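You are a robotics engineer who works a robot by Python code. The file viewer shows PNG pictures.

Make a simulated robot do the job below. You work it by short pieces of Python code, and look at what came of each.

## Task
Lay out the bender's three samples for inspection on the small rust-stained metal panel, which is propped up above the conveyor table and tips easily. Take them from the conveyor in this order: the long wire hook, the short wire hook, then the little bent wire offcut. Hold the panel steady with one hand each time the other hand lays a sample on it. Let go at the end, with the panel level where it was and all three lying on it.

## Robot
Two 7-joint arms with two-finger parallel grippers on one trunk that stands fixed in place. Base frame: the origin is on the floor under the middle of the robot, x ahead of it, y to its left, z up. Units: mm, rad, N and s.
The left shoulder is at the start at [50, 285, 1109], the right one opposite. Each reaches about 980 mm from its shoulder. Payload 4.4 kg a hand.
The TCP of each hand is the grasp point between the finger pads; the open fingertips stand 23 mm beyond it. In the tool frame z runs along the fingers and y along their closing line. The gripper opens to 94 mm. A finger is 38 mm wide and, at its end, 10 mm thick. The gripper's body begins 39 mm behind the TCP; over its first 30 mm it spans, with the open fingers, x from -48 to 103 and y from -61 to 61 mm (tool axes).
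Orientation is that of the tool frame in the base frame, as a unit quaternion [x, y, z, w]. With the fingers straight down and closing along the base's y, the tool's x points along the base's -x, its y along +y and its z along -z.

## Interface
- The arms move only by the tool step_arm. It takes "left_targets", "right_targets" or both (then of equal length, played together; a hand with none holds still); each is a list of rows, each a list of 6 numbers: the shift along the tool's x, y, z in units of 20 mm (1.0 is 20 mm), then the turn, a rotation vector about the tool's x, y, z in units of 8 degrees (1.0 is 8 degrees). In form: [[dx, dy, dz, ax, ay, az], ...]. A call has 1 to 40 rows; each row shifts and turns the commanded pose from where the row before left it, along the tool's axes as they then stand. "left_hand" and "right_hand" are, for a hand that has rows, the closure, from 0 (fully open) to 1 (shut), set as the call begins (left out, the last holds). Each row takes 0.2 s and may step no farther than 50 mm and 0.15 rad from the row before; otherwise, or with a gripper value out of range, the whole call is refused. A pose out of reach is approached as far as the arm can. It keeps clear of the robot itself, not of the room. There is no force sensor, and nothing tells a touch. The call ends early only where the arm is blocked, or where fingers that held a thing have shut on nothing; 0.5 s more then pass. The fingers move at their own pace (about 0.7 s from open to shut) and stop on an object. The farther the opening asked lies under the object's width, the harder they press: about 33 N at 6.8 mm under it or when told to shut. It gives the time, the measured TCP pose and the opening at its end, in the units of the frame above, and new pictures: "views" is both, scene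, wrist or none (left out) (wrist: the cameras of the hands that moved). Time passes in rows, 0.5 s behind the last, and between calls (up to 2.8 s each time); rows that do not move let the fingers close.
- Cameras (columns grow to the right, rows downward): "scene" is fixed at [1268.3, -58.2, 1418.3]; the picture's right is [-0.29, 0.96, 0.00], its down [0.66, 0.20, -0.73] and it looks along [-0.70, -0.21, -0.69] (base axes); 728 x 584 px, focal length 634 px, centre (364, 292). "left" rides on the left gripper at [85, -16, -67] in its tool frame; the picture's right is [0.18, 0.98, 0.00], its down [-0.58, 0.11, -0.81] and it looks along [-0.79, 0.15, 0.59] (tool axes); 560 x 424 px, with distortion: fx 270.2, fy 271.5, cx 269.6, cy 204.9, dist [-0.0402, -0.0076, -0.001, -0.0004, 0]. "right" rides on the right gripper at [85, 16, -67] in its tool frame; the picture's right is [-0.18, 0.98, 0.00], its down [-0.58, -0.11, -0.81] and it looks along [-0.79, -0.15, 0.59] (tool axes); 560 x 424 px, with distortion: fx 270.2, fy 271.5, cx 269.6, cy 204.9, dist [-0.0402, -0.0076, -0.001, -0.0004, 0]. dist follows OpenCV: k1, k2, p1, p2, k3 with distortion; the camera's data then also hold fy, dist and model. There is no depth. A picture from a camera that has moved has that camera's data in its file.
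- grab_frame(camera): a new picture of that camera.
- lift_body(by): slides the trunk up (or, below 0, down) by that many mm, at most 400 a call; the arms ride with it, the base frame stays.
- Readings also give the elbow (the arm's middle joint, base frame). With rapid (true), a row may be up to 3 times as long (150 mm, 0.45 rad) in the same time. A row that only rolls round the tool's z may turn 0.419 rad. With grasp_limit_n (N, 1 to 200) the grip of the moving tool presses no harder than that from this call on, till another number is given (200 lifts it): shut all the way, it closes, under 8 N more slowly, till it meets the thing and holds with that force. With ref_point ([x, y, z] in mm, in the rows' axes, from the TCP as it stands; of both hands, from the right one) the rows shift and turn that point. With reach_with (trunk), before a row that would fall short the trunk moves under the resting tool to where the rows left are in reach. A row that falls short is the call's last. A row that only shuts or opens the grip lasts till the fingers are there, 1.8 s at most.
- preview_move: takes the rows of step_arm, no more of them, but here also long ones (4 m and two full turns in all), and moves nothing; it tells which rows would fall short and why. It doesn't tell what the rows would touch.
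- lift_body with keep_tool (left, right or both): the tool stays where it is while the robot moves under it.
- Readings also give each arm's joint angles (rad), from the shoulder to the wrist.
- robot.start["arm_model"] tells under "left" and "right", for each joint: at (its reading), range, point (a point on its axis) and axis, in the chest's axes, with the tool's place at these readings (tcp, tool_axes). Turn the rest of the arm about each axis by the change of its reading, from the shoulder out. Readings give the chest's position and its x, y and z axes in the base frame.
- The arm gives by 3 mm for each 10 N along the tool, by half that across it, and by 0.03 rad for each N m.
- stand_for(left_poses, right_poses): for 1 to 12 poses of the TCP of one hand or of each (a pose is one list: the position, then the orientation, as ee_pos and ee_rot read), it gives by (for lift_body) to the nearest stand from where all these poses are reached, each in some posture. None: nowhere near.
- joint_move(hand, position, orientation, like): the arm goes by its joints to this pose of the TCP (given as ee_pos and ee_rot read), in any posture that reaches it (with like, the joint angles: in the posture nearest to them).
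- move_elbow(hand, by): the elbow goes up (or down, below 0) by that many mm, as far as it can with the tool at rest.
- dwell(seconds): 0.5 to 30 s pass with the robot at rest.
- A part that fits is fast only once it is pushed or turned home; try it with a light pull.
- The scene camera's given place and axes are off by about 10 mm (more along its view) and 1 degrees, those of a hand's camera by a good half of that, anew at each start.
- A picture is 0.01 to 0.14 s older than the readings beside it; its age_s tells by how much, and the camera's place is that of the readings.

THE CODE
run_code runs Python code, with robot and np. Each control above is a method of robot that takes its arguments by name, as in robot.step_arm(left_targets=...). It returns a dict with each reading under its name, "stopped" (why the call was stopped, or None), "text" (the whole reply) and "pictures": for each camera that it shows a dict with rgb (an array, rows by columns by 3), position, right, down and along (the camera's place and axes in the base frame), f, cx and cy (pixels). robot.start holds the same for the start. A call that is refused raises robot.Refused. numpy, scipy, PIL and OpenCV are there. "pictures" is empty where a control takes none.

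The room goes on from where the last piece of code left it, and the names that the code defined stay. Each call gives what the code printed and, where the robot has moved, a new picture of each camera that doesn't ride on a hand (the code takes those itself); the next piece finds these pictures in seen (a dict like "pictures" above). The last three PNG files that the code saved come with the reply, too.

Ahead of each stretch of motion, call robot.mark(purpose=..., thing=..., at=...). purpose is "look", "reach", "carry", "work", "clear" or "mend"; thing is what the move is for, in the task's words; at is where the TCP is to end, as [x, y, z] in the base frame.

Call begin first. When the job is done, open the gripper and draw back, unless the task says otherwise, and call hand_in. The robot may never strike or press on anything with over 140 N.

Request:
begin()

```text
The code runs in /workdir/runs/start0.
t: 0.0
left_ee_pos: [425.3, -77.8, 968.2]
left_ee_rot: [0.0, 1.0, 0.0, 0.001]
left_width: 93.9
left_joint angles: [1.204, 0.045, -1.183, 1.859, 1.293, -2.011, 1.677]
left_elbow: [446.2, 282.8, 966.6]
right_ee_pos: [324.0, -394.0, 960.6]
right_ee_rot: [-0.001, 1.0, 0.0, 0.001]
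right_width: 93.8
right_joint angles: [0.272, 1.545, -0.218, 2.503, 1.599, -1.623, 0.939]
right_elbow: [72.8, -703.1, 1101.6]
trunk travel left (down, up): [-189.0, 375.0]
chest position: [0.1, 0.6, 1109.8]
chest axes: [[1.0, -0.0004, 0.0], [0.0004, 1.0, 0.0], [0.0, 0.0, 1.0]]
at 0 s; pictures: scene
```

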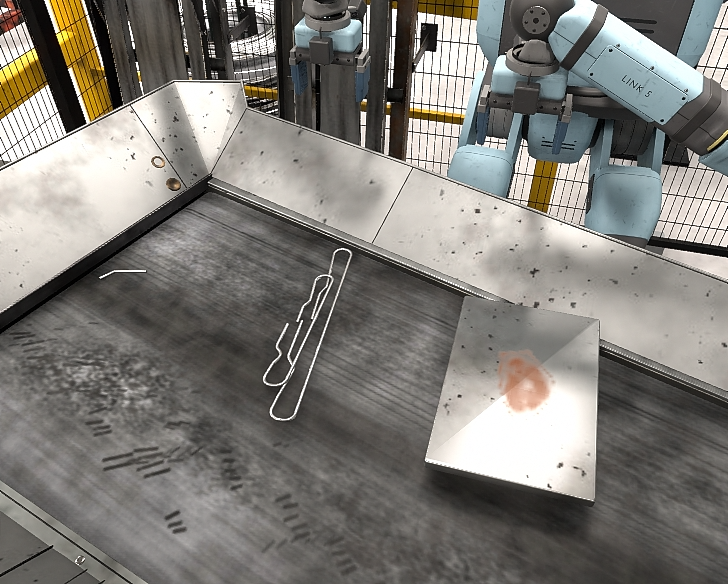

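```python
from PIL import Image
import cv2, json
print(robot.start.keys())
print(robot.start['text'])
print(robot.start['arm_model'])
P={}
for c in ['scene','left','right']:
    r=robot.grab_frame(camera=c)
    p=r['pictures'][c]; P[c]=p
    print(c,{k:v for k,v in p.items() if k!='rgb'})
    Image.fromarray(p['rgb']).resize((p['rgb'].shape[1]*2,p['rgb'].shape[0]*2),Image.LANCZOS).save(c+'0.png')
```

```text
dict_keys(['stopped', 'text', 't', 'left_ee_pos', 'left_ee_rot', 'left_width', 'left_joint angles', 'left_elbow', 'right_ee_pos', 'right_ee_rot', 'right_width', 'right_joint angles', 'right_elbow', 'trunk travel left (down, up)', 'chest position', 'chest axes', 'pictures', 'arm_model'])
t: 0.0
left_ee_pos: [425.3, -77.8, 968.2]
left_ee_rot: [0.0, 1.0, 0.0, 0.001]
left_width: 93.9
left_joint angles: [1.204, 0.045, -1.183, 1.859, 1.293, -2.011, 1.677]
left_elbow: [446.2, 282.8, 966.6]
right_ee_pos: [324.0, -394.0, 960.6]
right_ee_rot: [-0.001, 1.0, 0.0, 0.001]
right_width: 93.8
right_joint angles: [0.272, 1.545, -0.218, 2.503, 1.599, -1.623, 0.939]
right_elbow: [72.8, -703.1, 1101.6]
trunk travel left (down, up): [-189.0, 375.0]
chest position: [0.1, 0.6, 1109.8]
chest axes: [[1.0, -0.0004, 0.0], [0.0004, 1.0, 0.0], [0.0, 0.0, 1.0]]
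{'left': {'at': [1.20463, 0.04555, -1.18351, 1.85825, 1.29399, -2.0101, 1.67796], 'range': [[-1.15192, 2.96706], [-0.40143, 2.56563], [-2.56563, 2.56563], [0.03491, 2.51327], [-2.86234, 2.86234], [-2.00713, 2.00713], [-3.00197, 3.00197]], 'point': [[50.0, 209.4, 0.0], [50.0, 285.0, 0.0], [167.5, 290.7, -45.1], [445.2, 285.6, -143.5], [451.7, 166.0, -94.0], [425.3, -78.7, 21.6], [425.3, -78.7, -33.4]], 'axis': [[0.0, -1.0, 0.0], [0.358, 0.0, 0.9337], [-0.9327, -0.0455, 0.3577], [-0.3155, -0.3772, -0.8707], [0.0971, 0.8999, -0.4251], [-0.9942, 0.1072, 0.0], [0.0, -0.0002, 1.0]], 'slides': [False, False, False, False, False, False, False], 'tcp': [425.3, -78.7, -140.4], 'tool_axes': [[-1.0, 0.0002, 0.0], [0.0002, 1.0, 0.0002], [0.0, 0.0002, -1.0]]}, 'right': {'at': [0.27192, 1.54462, -0.21764, 2.50315, 1.5989, -1.62385, 0.93846], 'range': [[-1.15192, 2.96706], [-0.40143, 2.56563], [-2.56563, 2.56563], [0.03491, 2.51327], [-2.86234, 2.86234], [-2.00713, 2.00713], [-3.00197, 3.00197]], 'point': [[50.0, -209.4, 0.0], [50.0, -285.0, 0.0], [50.9, -411.0, -3.2], [72.9, -704.7, -9.5], [164.5, -613.4, -2.2], [324.8, -394.1, 12.1], [324.8, -394.2, -42.9]], 'axis': [[0.0, -1.0, 0.0], [-0.9633, 0.0, -0.2685], [0.007, -0.9997, -0.0253], [-0.0542, -0.0256, 0.9982], [0.5894, 0.8061, 0.0527], [0.8072, -0.5903, 0.0004], [0.0001, -0.0006, -1.0]], 'slides': [False, False, False, False, False, False, False], 'tcp': [324.8, -394.2, -149.9], 'tool_axes': [[-1.0, -0.0009, -0.0001], [-0.0009, 1.0, -0.0006], [0.0001, -0.0006, -1.0]]}}
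scene {'position': array([1268.3,  -58.2, 1418.3]), 'right': array([-0.2892,  0.9573,  0.    ]), 'down': array([ 0.6559,  0.1981, -0.7284]), 'along': array([-0.6973, -0.2107, -0.6851]), 'f': 633.9, 'cx': 364.0, 'cy': 292.0, 'age_s': 0.075}
left {'position': array([ 340.9,  -95. , 1037. ]), 'right': array([-1.858e-01,  9.826e-01,  2.000e-04]), 'down': array([0.5804, 0.1096, 0.8068]), 'along': array([ 0.7928,  0.15  , -0.5907]), 'f': 270.2, 'cx': 269.6, 'cy': 204.9, 'fy': 271.5, 'dist': array([-0.0402, -0.0076, -0.001 , -0.0004,  0.    ]), 'model': 'radial', 'age_s': 0.081}
right {'position': array([ 241.1, -378.1, 1026.4]), 'right': array([ 0.1834,  0.983 , -0.0011]), 'down': array([ 0.5811, -0.1075,  0.8067]), 'along': array([ 0.7929, -0.1485, -0.5909]), 'f': 270.2, 'cx': 269.6, 'cy': 204.9, 'fy': 271.5, 'dist': array([-0.0402, -0.0076, -0.001 , -0.0004,  0.    ]), 'model': 'radial', 'age_s': 0.078}
at 0 s; pictures: scene0.png, left0.png, right0.png
```

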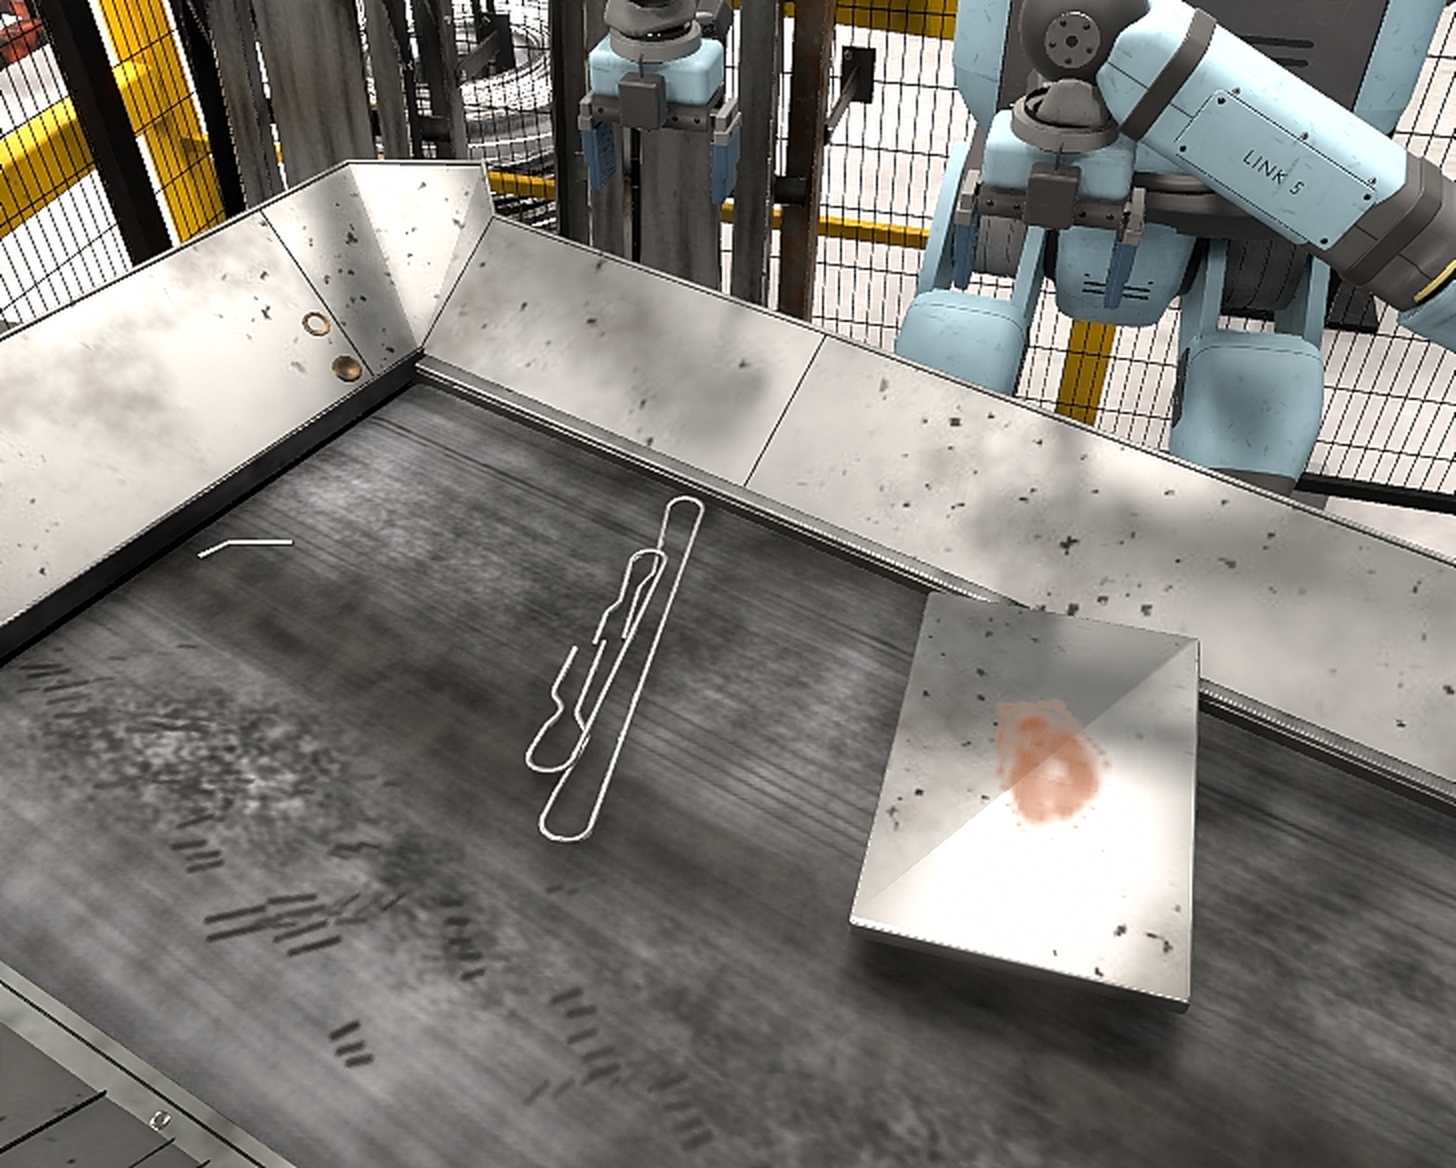

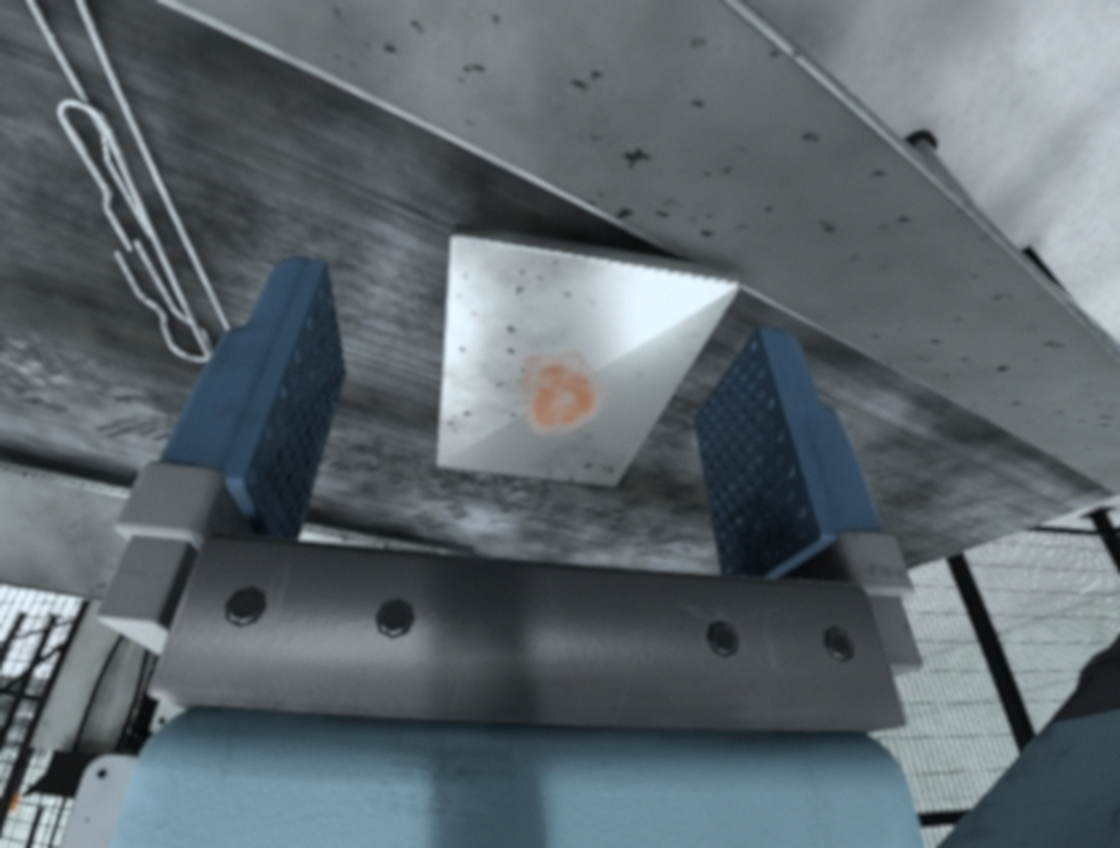

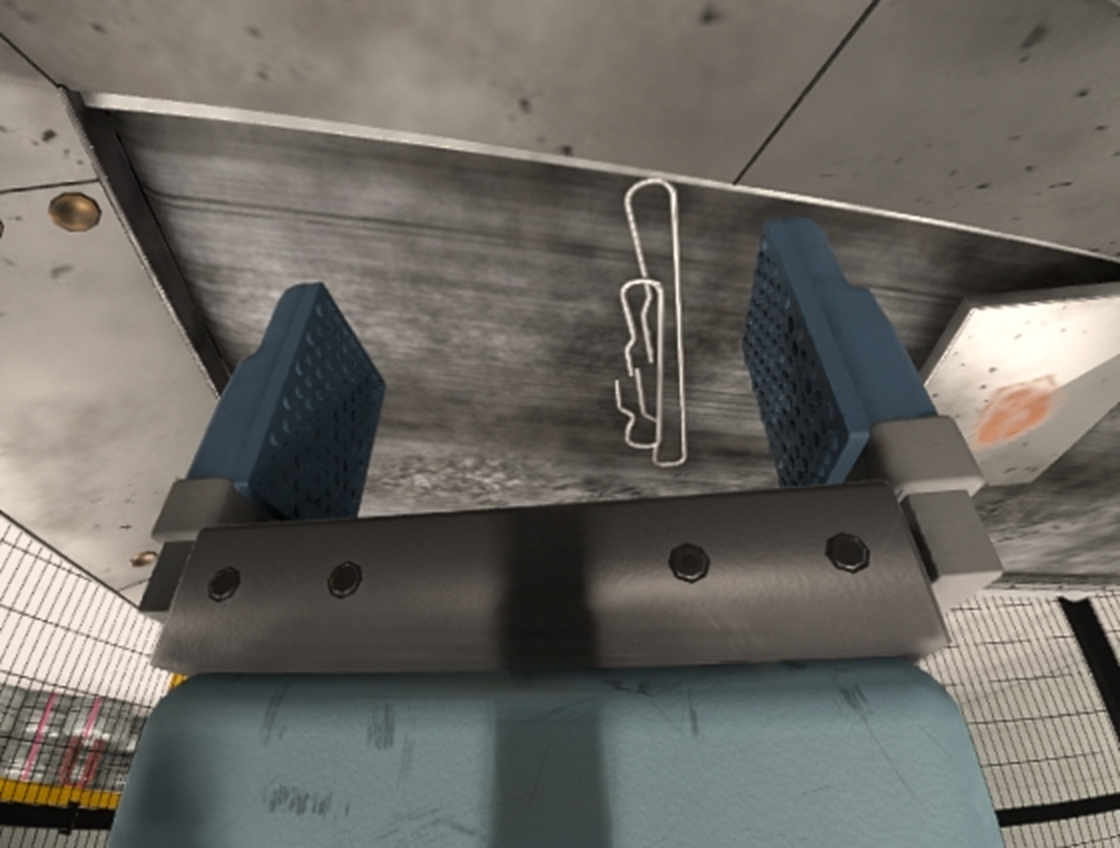

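```python
def crop(p,box,s,name,grid=20):
    x0,y0,x1,y1=box
    im=Image.fromarray(p['rgb'][y0:y1,x0:x1]).resize(((x1-x0)*s,(y1-y0)*s),Image.BICUBIC)
    a=np.array(im).copy()
    if grid:
        for x in range((x0//grid+1)*grid,x1,grid):
            X=int((x-x0+0.5)*s); cv2.line(a,(X,0),(X,10),(255,255,0),1); cv2.putText(a,str(x),(X-12,22),0,0.4,(255,255,0),1)
        for y in range((y0//grid+1)*grid,y1,grid):
            Y=int((y-y0+0.5)*s); cv2.line(a,(0,Y),(10,Y),(255,255,0),1); cv2.putText(a,str(y),(12,Y+4),0,0.4,(255,255,0),1)
    Image.fromarray(a).save(name)
crop(P['scene'],(240,235,380,435),6,'a.png')
crop(P['right'],(280,75,370,245),7,'b.png')
crop(P['left'],(0,0,140,200),6,'c.png')
```

```text
at 0 s; pictures: a.png, b.png, c.png
```

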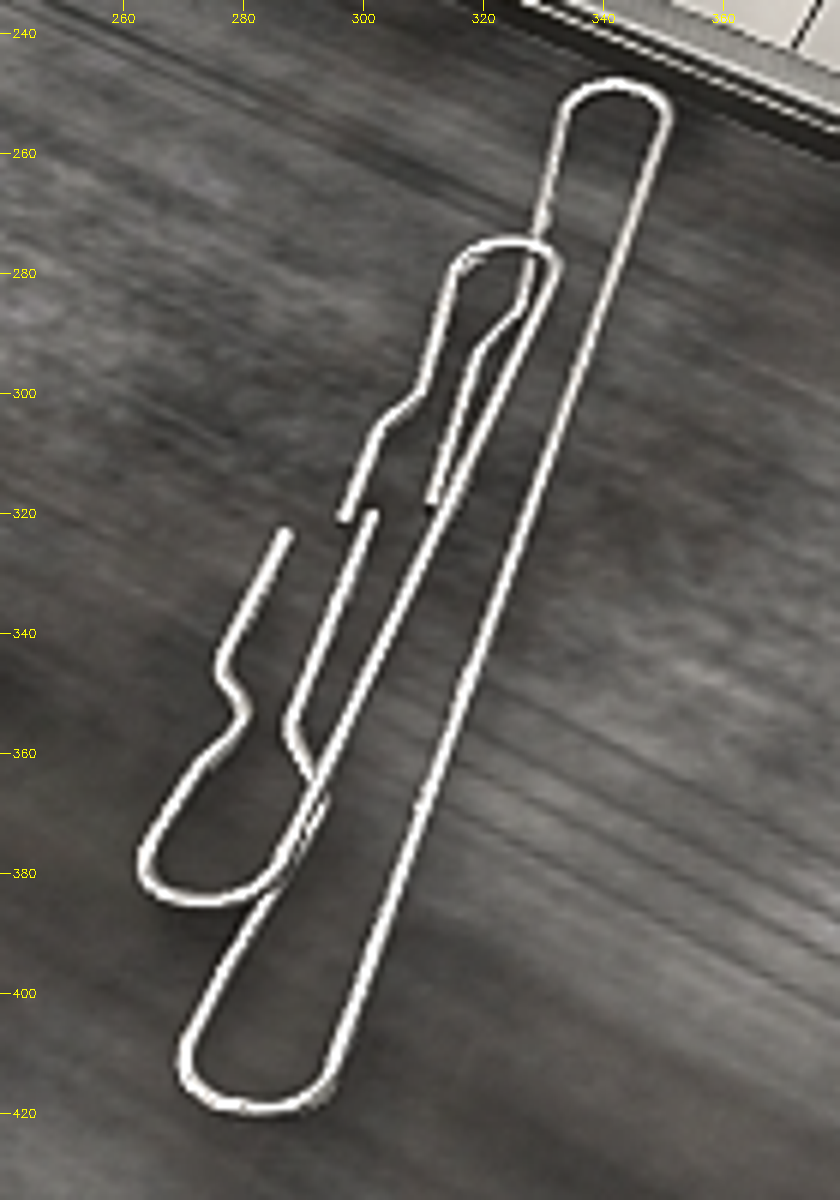

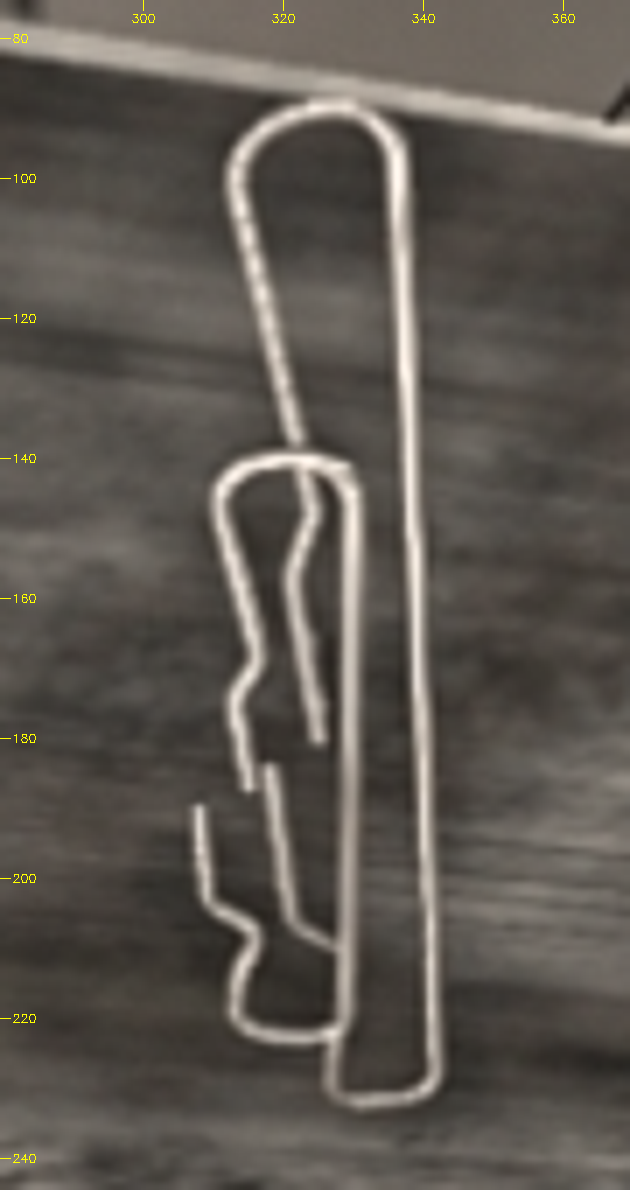

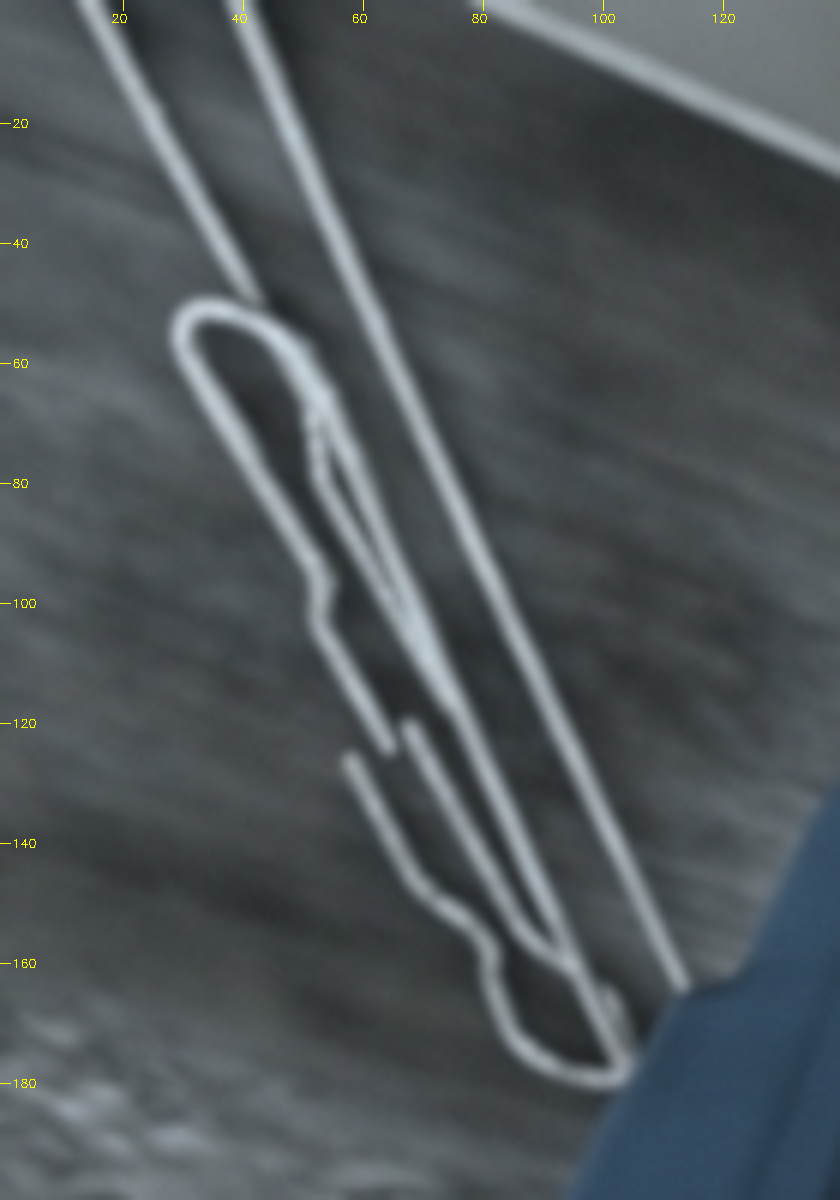

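```python
crop(P['scene'],(405,280,625,530),5,'a.png')
crop(P['left'],(200,60,390,260),6,'b.png')
crop(P['right'],(440,110,560,260),7,'c.png')
```

```text
at 0 s; pictures: a.png, b.png, c.png
```

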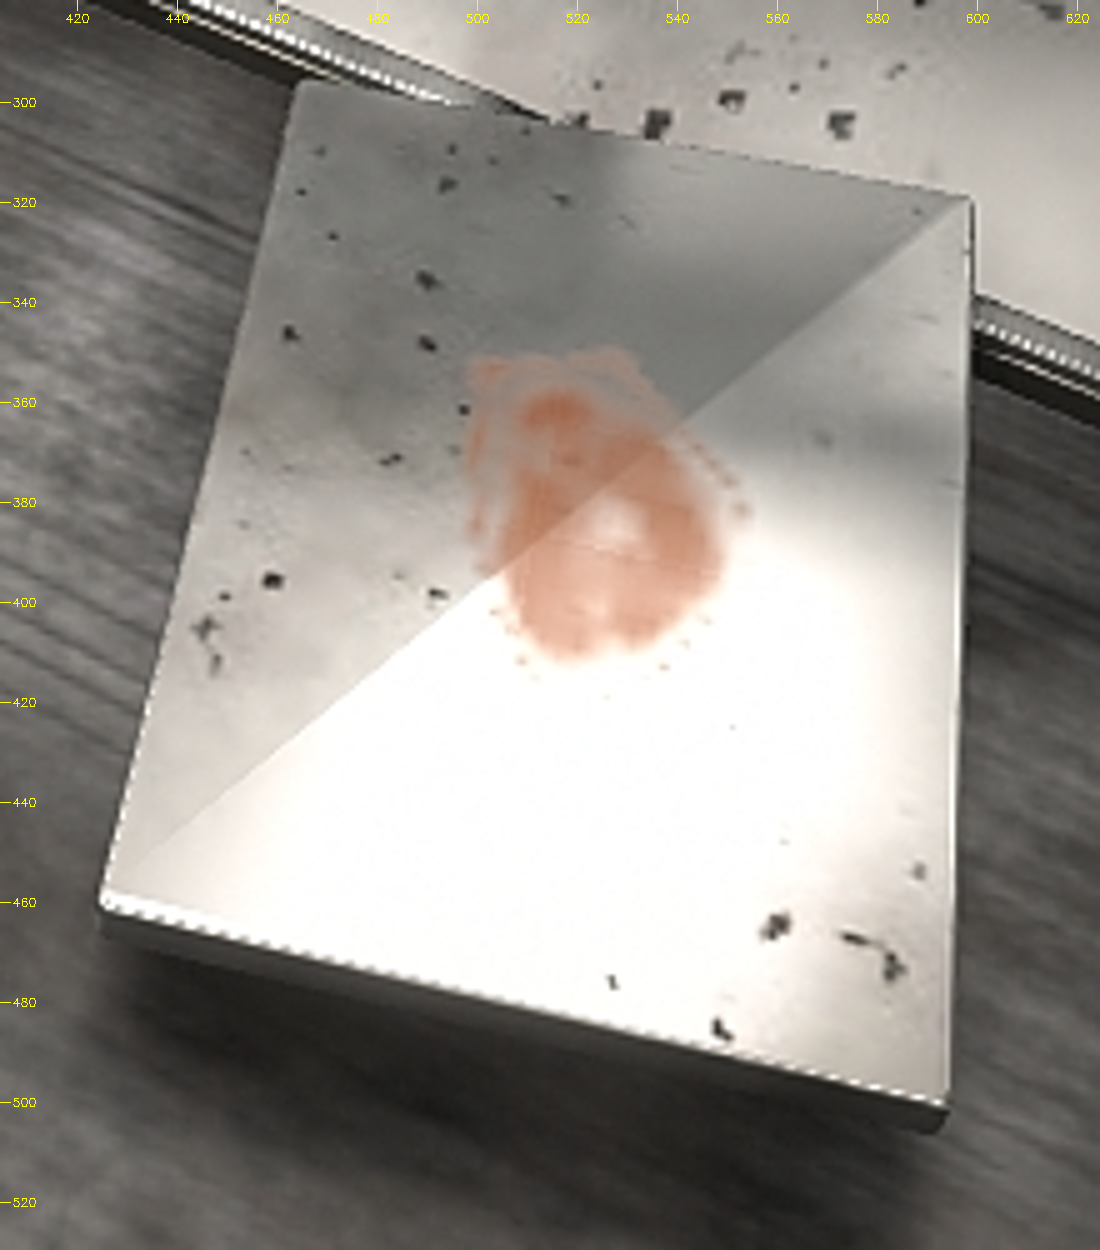

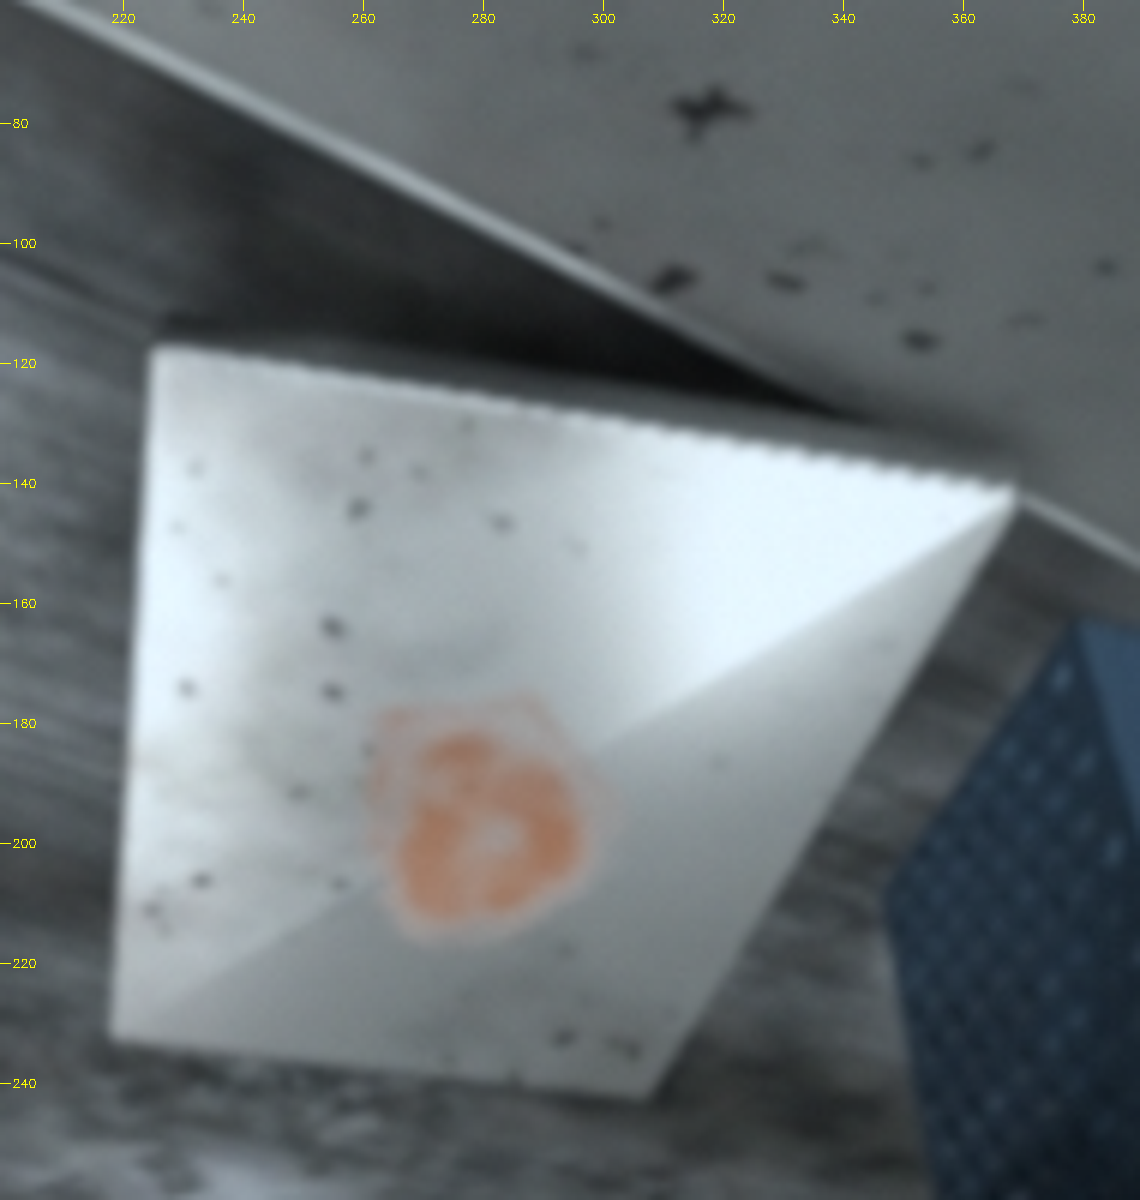

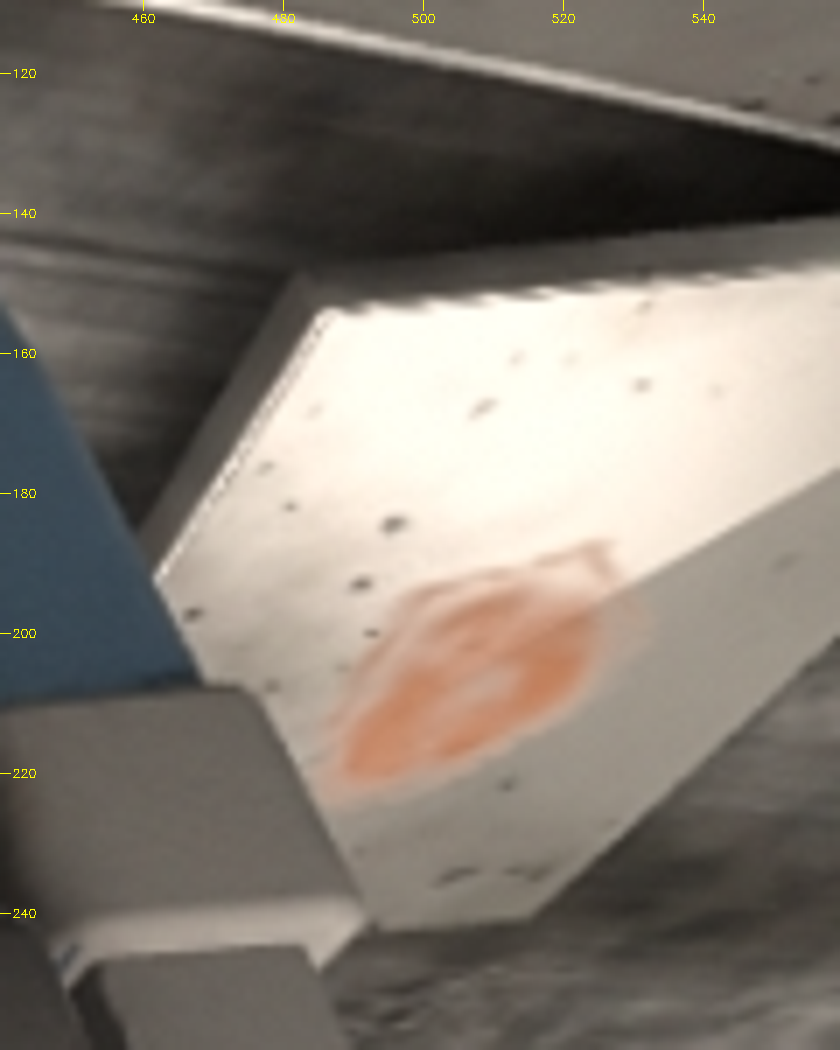

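```python
from scipy.spatial.transform import Rotation as Rot
from scipy.optimize import least_squares
np.set_printoptions(precision=1,suppress=True,linewidth=150)
def camR(p):
    M=np.array([p['right'],p['down'],p['along']]).T
    u,s,vt=np.linalg.svd(M); return u@vt
def Kd(p):
    return np.array([[p['f'],0,p['cx']],[0,p.get('fy',p['f']),p['cy']],[0,0,1.]]), np.array(p.get('dist',np.zeros(5)),float)
def pose(p,d=None):
    R=camR(p); t=np.array(p['position'],float)
    if d is not None:
        t=t+R@d[:3]; R=R@Rot.from_rotvec(d[3:6]).as_matrix()
    return R,t
def proj(p,X,d=None):
    R,t=pose(p,d); X=np.atleast_2d(X).astype(float); c=(X-t)@R
    K,D=Kd(p); x=c[:,0]/c[:,2]; y=c[:,1]/c[:,2]; r2=x*x+y*y
    f=1+D[0]*r2+D[1]*r2*r2
    xd=x*f+2*D[2]*x*y+D[3]*(r2+2*x*x); yd=y*f+D[2]*(r2+2*y*y)+2*D[3]*x*y
    return np.stack([K[0,0]*xd+K[0,2],K[1,1]*yd+K[1,2]],1)
def ray(p,uv,d=None):
    R,t=pose(p,d); K,D=Kd(p)
    n=cv2.undistortPointsIter(np.array([[uv]],float),K,D,None,None,(3,50,1e-9))[0,0]
    v=R@np.array([n[0],n[1],1]); return t,v/np.linalg.norm(v)
def tri(rs):
    A=np.zeros((3,3));b=np.zeros(3)
    for t,v in rs:
        M=np.eye(3)-np.outer(v,v);A+=M;b+=M@t
    X=np.linalg.solve(A,b)
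    return X,[np.linalg.norm(np.cross(X-t,v)) for t,v in rs]
def onz(p,uv,z,d=None):
    t,v=ray(p,uv,d); return t+v*(z-t[2])/v[2]
def cp(box,s):
    return lambda X,Y:(box[0]+X/s-0.5,box[1]+Y/s-0.5)
S1=cp((240,235),6);R1=cp((280,75),7);L1=cp((0,0),6)
S2=cp((405,280),5);L2=cp((200,60),6);R2=cp((440,110),7)
H=lambda x,y:(x/2-0.5,y/2-0.5)
obs={
'long_endA':{'scene':S1(432,503),'right':R1(319,744)},
'long_endB':{'scene':S1(372,512),'right':R1(271,765),'left':L1(408,720)},
'short_endA':{'scene':S1(344,520),'right':R1(249,791),'left':L1(391,753)},
'short_endB':{'scene':S1(287,530),'right':R1(199,805),'left':L1(348,755)},
'short_kinkB':{'scene':S1(245,712),'right':R1(255,935),'left':L1(489,938)},
'short_kinkB2':{'scene':S1(220,668),'right':R1(207,903),'left':L1(420,888)},
'long_kinkB':{'scene':S1(290,730),'right':R1(293,923),'left':L1(525,935)},
'long_top':{'scene':S1(620,83),'right':R1(325,106)},
'long_bot':{'scene':S1(255,1107),'right':R1(385,1101)},
'pA':{'scene':S2(298,80),'left':L2(152,347),'right':R2(322,312)},
'pB':{'scene':S2(971,198),'left':L2(1018,488)},
'pC':{'scene':S2(948,1105),'left':L2(648,1100),'right':R2(532,917)},
'pD':{'scene':S2(100,905),'left':L2(110,1037)},
's1':{'scene':S2(427,280),'left':L2(332,628),'right':R2(394,524)},
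's2':{'scene':S2(427,344),'left':L2(333,692),'right':R2(360,584)},
's3':{'scene':S2(290,333),'left':L2(187,688),'right':R2(193,614)},
's4':{'scene':S2(448,185),'left':L2(358,509),'right':R2(484,407)},
's5':{'scene':S2(562,199),'left':L2(502,523),'right':R2(642,385)},
's6':{'scene':S2(273,581),'left':L2(202,880)},
's7':{'scene':S2(776,925),'left':L2(563,1038),'right':R2(455,876)},
's8':{'scene':S2(437,594),'left':L2(340,883)},
'w1':{'scene':S2(657,123),'left':L2(673,280)},
'w2':{'scene':S2(732,99),'left':L2(786,282)},
'w3':{'scene':S2(841,124),'left':L2(921,341)},
'w4':{'scene':H(1069,543),'left':L2(706,108)},
'bolt':{'scene':H(347,368),'right':H(75,212)},
'seam':{'scene':H(745,486),'right':H(735,184)},
}
for k,o in obs.items():
    X,e=tri([ray(P[c],uv) for c,uv in o.items()]); print(k,X,np.array(e))
```

```text
long_endA [ 621.3 -343.9  701.6] [3.4 3.4]
long_endB [ 632.7 -354.2  701. ] [3.4 5.8 6.3]
short_endA [ 640.2 -359.8  703.8] [3.7 6.8 6.7]
short_endB [ 645.6 -373.6  701.5] [3.5 6.4 6.4]
short_kinkB [ 707.8 -360.2  702.1] [3.8 7.5 7.1]
short_kinkB2 [ 693.2 -373.7  699.4] [3.6 7.  6.3]
long_kinkB [ 707.3 -349.3  699.5] [3.6 7.  5.8]
long_top [ 442.8 -344.4  703.5] [2.4 2.4]
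long_bot [ 811.1 -321.3  698.5] [7.5 7.5]
pA [ 554.1 -115.4  748.1] [3.4 4.3 5.7]
pB [551.3  81.6 756.2] [0.9 0.9]
pC [849.7  82.7 749.7] [ 6.4  4.3 10.4]
pD [ 847.3 -109.9  746.4] [0.8 0.8]
s1 [627.9 -66.6 749.7] [4.2 4.  7.2]
s2 [651.8 -63.2 749. ] [4.4 4.1 7.6]
s3 [ 657.9 -100.7  748.3] [4.3 4.2 7.3]
s4 [588.3 -66.  750.1] [3.9 3.8 6.6]
s5 [585.6 -33.1 751.1] [4.  4.  6.9]
s6 [742.1 -86.6 750.1] [0.4 0.4]
s7 [813.7  41.2 749.3] [ 7.2  3.8 10.6]
s8 [734.6 -45.2 751. ] [0. 0.]
w1 [526.5  -6.6 738.9] [0.4 0.4]
w2 [517.6  13.8 746.7] [0.5 0.5]
w3 [523.2  45.5 750.2] [0.2 0.2]
w4 [477.7 -18.5 762.4] [0.5 0.5]
bolt [ 377.7 -713.8  725.6] [2.3 2.3]
seam [ 439.1 -294.9  725.5] [0.7 0.7]
at 0 s; pictures: none, as the robot has not moved
```

```python
st=robot.start
def TR(r,h): return np.array(r[h+'_ee_pos'],float),Rot.from_quat(r[h+'_ee_rot']).as_matrix()
def overlay(p,pts,box,s,name,d=None,lines=None):
    crop(p,box,s,name)
    a=np.array(Image.open(name)).copy()
    f=lambda X:[(int((u-box[0]+.5)*s),int((v-box[1]+.5)*s)) for u,v in proj(p,X,d)]
    if pts is not None and len(pts):
        for q in f(pts): cv2.circle(a,q,3,(255,0,0),1)
    for l in lines or []:
        q=f(l)
        for i in range(len(q)-1): cv2.line(a,q[i],q[i+1],(0,255,0),1)
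    Image.fromarray(a).save(name)
rr=robot.grab_frame(camera='left'); print(rr['text'])
def fingerlines(r,h):
    t,R=TR(r,h); w=r[h+'_width']/2; L=[]
    for s in(-1,1):
        L.append(np.array([[19,s*w,-23],[19,s*w,23],[-19,s*w,23],[-19,s*w,-23]])@R.T+t)
        L.append(np.array([[19,s*w,23],[19,s*(w+10),23],[-19,s*(w+10),23],[-19,s*w,23]])@R.T+t)
    return L
overlay(P['left'],None,(40,100,480,380),3,'a.png',lines=fingerlines(st,'left'))
overlay(P['right'],None,(60,90,510,360),3,'b.png',lines=fingerlines(st,'right'))
overlay(P['scene'],None,(270,0,600,180),4,'c.png',lines=fingerlines(st,'right')+fingerlines(st,'left'))
for h in('left','right'):
    t,R=TR(st,h); print(h,R.T@(P[h]['position']-t)); print(np.round(R.T@camR(P[h]),4).tolist())
```

```text
taken
left [ 84.3 -17.2 -69. ]
[[0.1858, -0.5821, -0.7916], [0.9826, 0.1096, 0.15], [-0.0006, -0.8057, 0.5923]]
right [ 82.7  16.1 -66. ]
[[-0.1853, -0.5825, -0.7914], [0.9827, -0.1087, -0.1501], [0.0014, -0.8055, 0.5925]]
at 0 s; pictures: a.png, b.png, c.png
```

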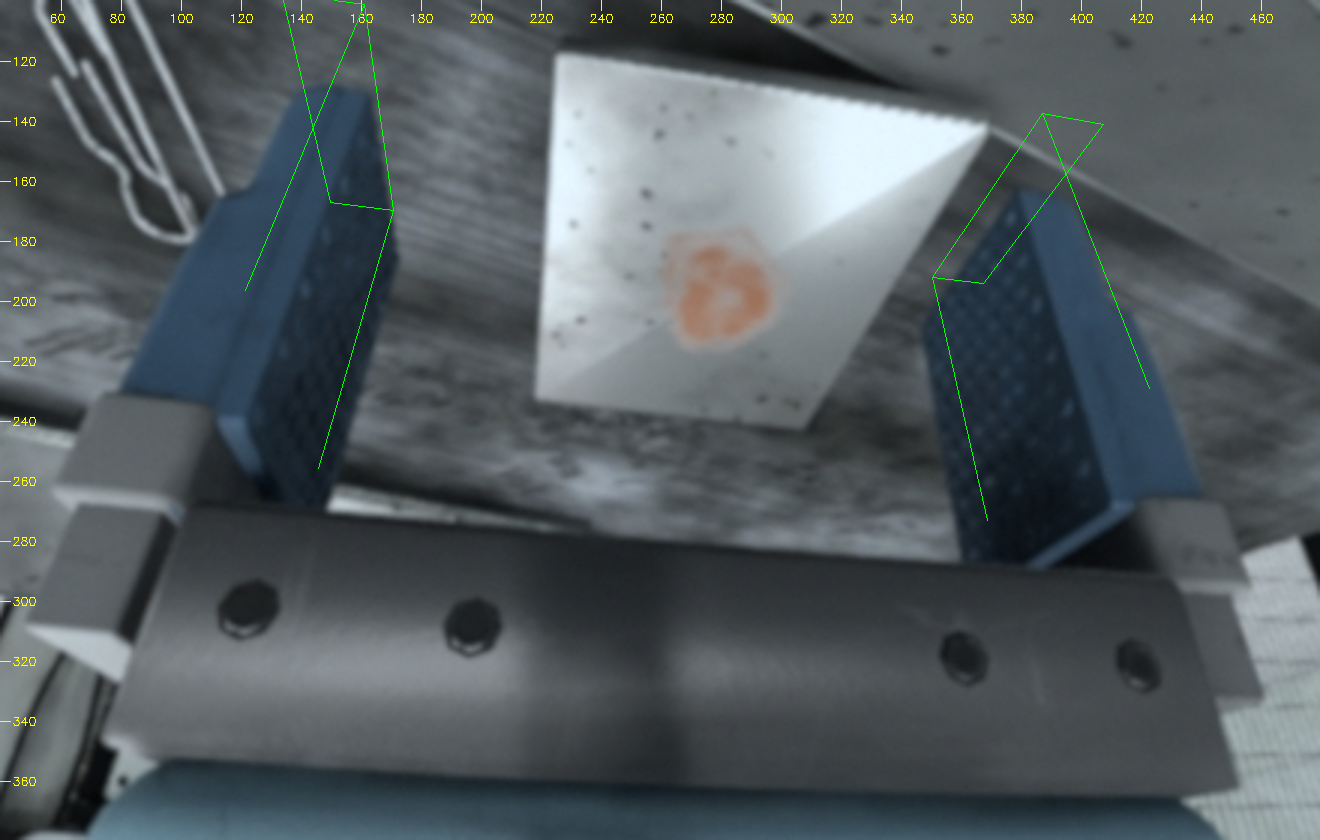

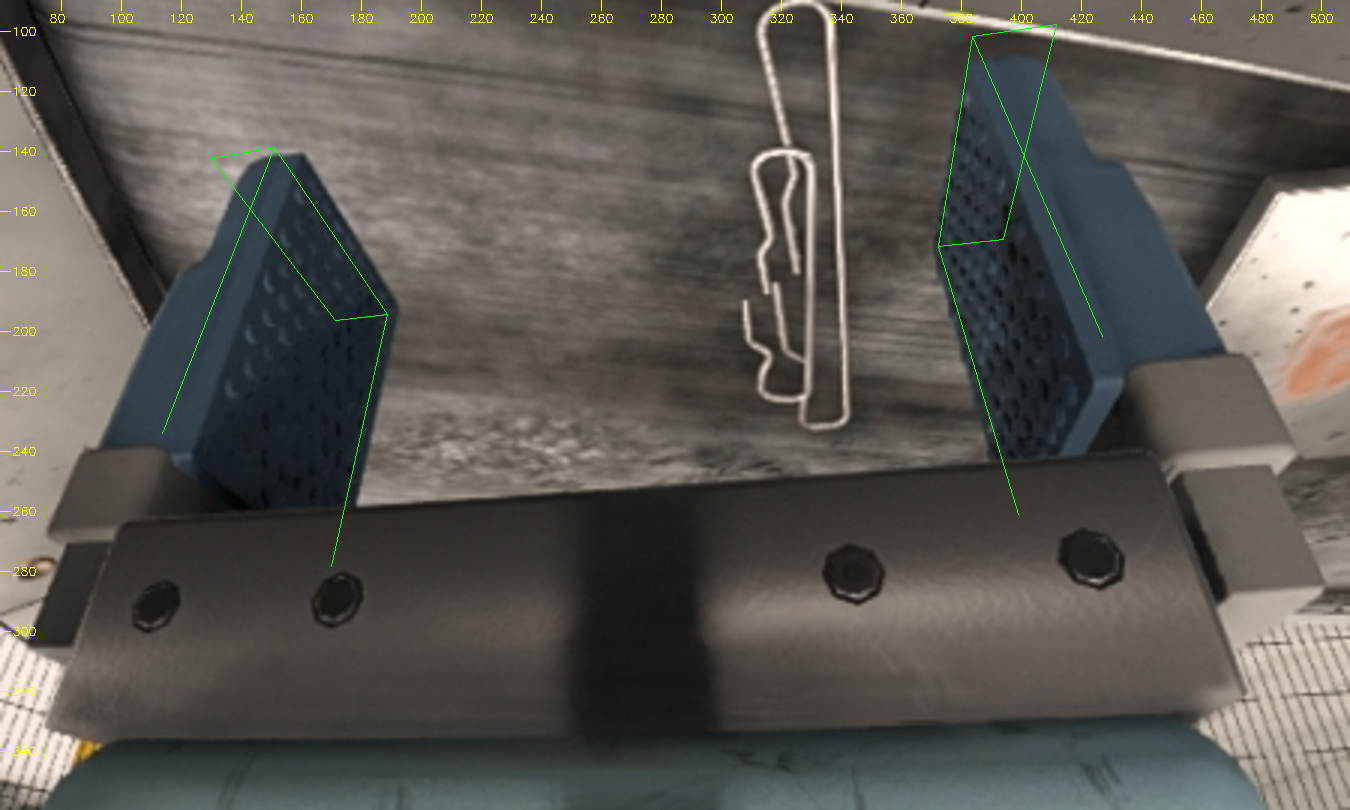

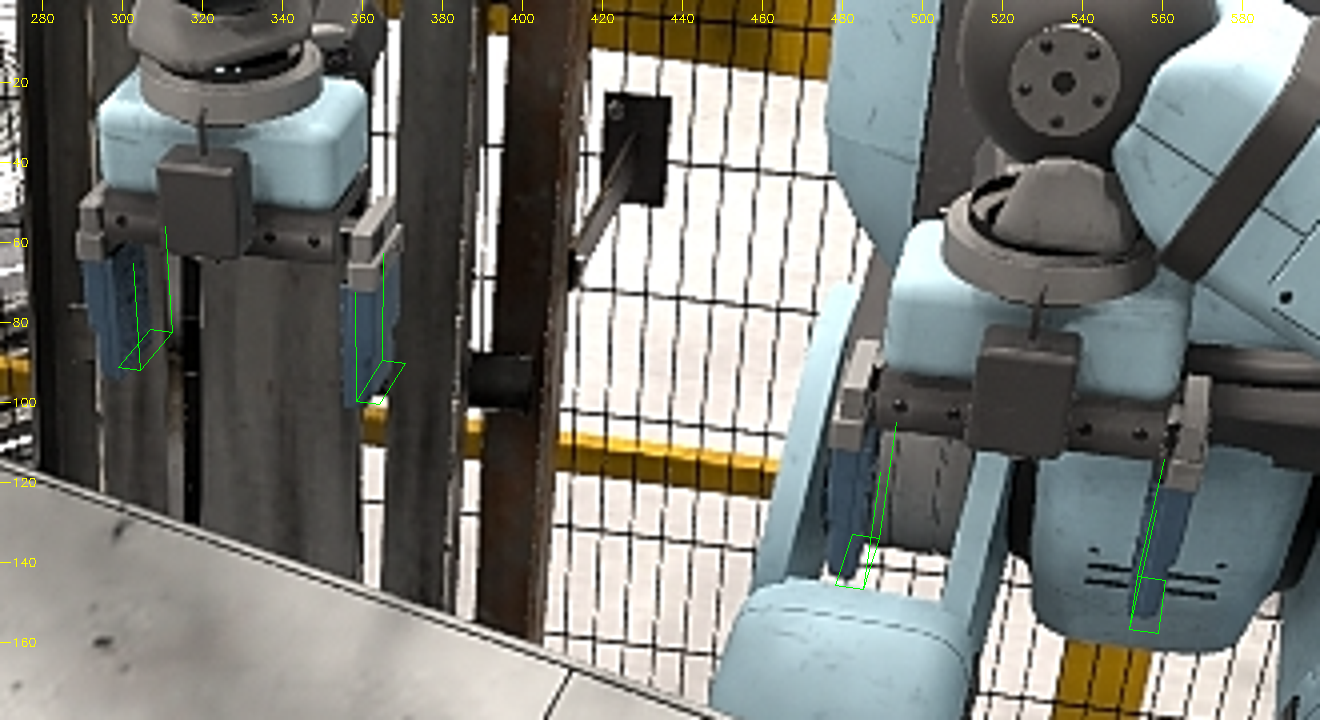

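```python
def bright(p,g=0.6):
    q=dict(p); q['rgb']=(255*(p['rgb']/255.)**g).astype(np.uint8); return q
def multi(items,name):
    ims=[]
    for p,box,s in items:
        crop(p,box,s,'/tmp/t.png',grid=10 if s>=6 else 20); ims.append(np.array(Image.open('/tmp/t.png')))
    h=max(i.shape[0] for i in ims)
    Image.fromarray(np.hstack([np.pad(i,((0,h-i.shape[0]),(0,0),(0,0))) for i in ims])).save(name)
multi([(bright(P['left']),(90,110,190,280),6),(bright(P['left']),(335,140,435,310),6)],'a.png')
multi([(bright(P['right']),(100,120,200,290),6),(bright(P['right']),(360,90,460,260),6)],'b.png')
multi([(bright(P['scene']),(280,30,380,110),7),(bright(P['scene']),(470,80,580,165),7)],'c.png')
```

```text
at 0 s; pictures: b.png, t.png, c.png
```

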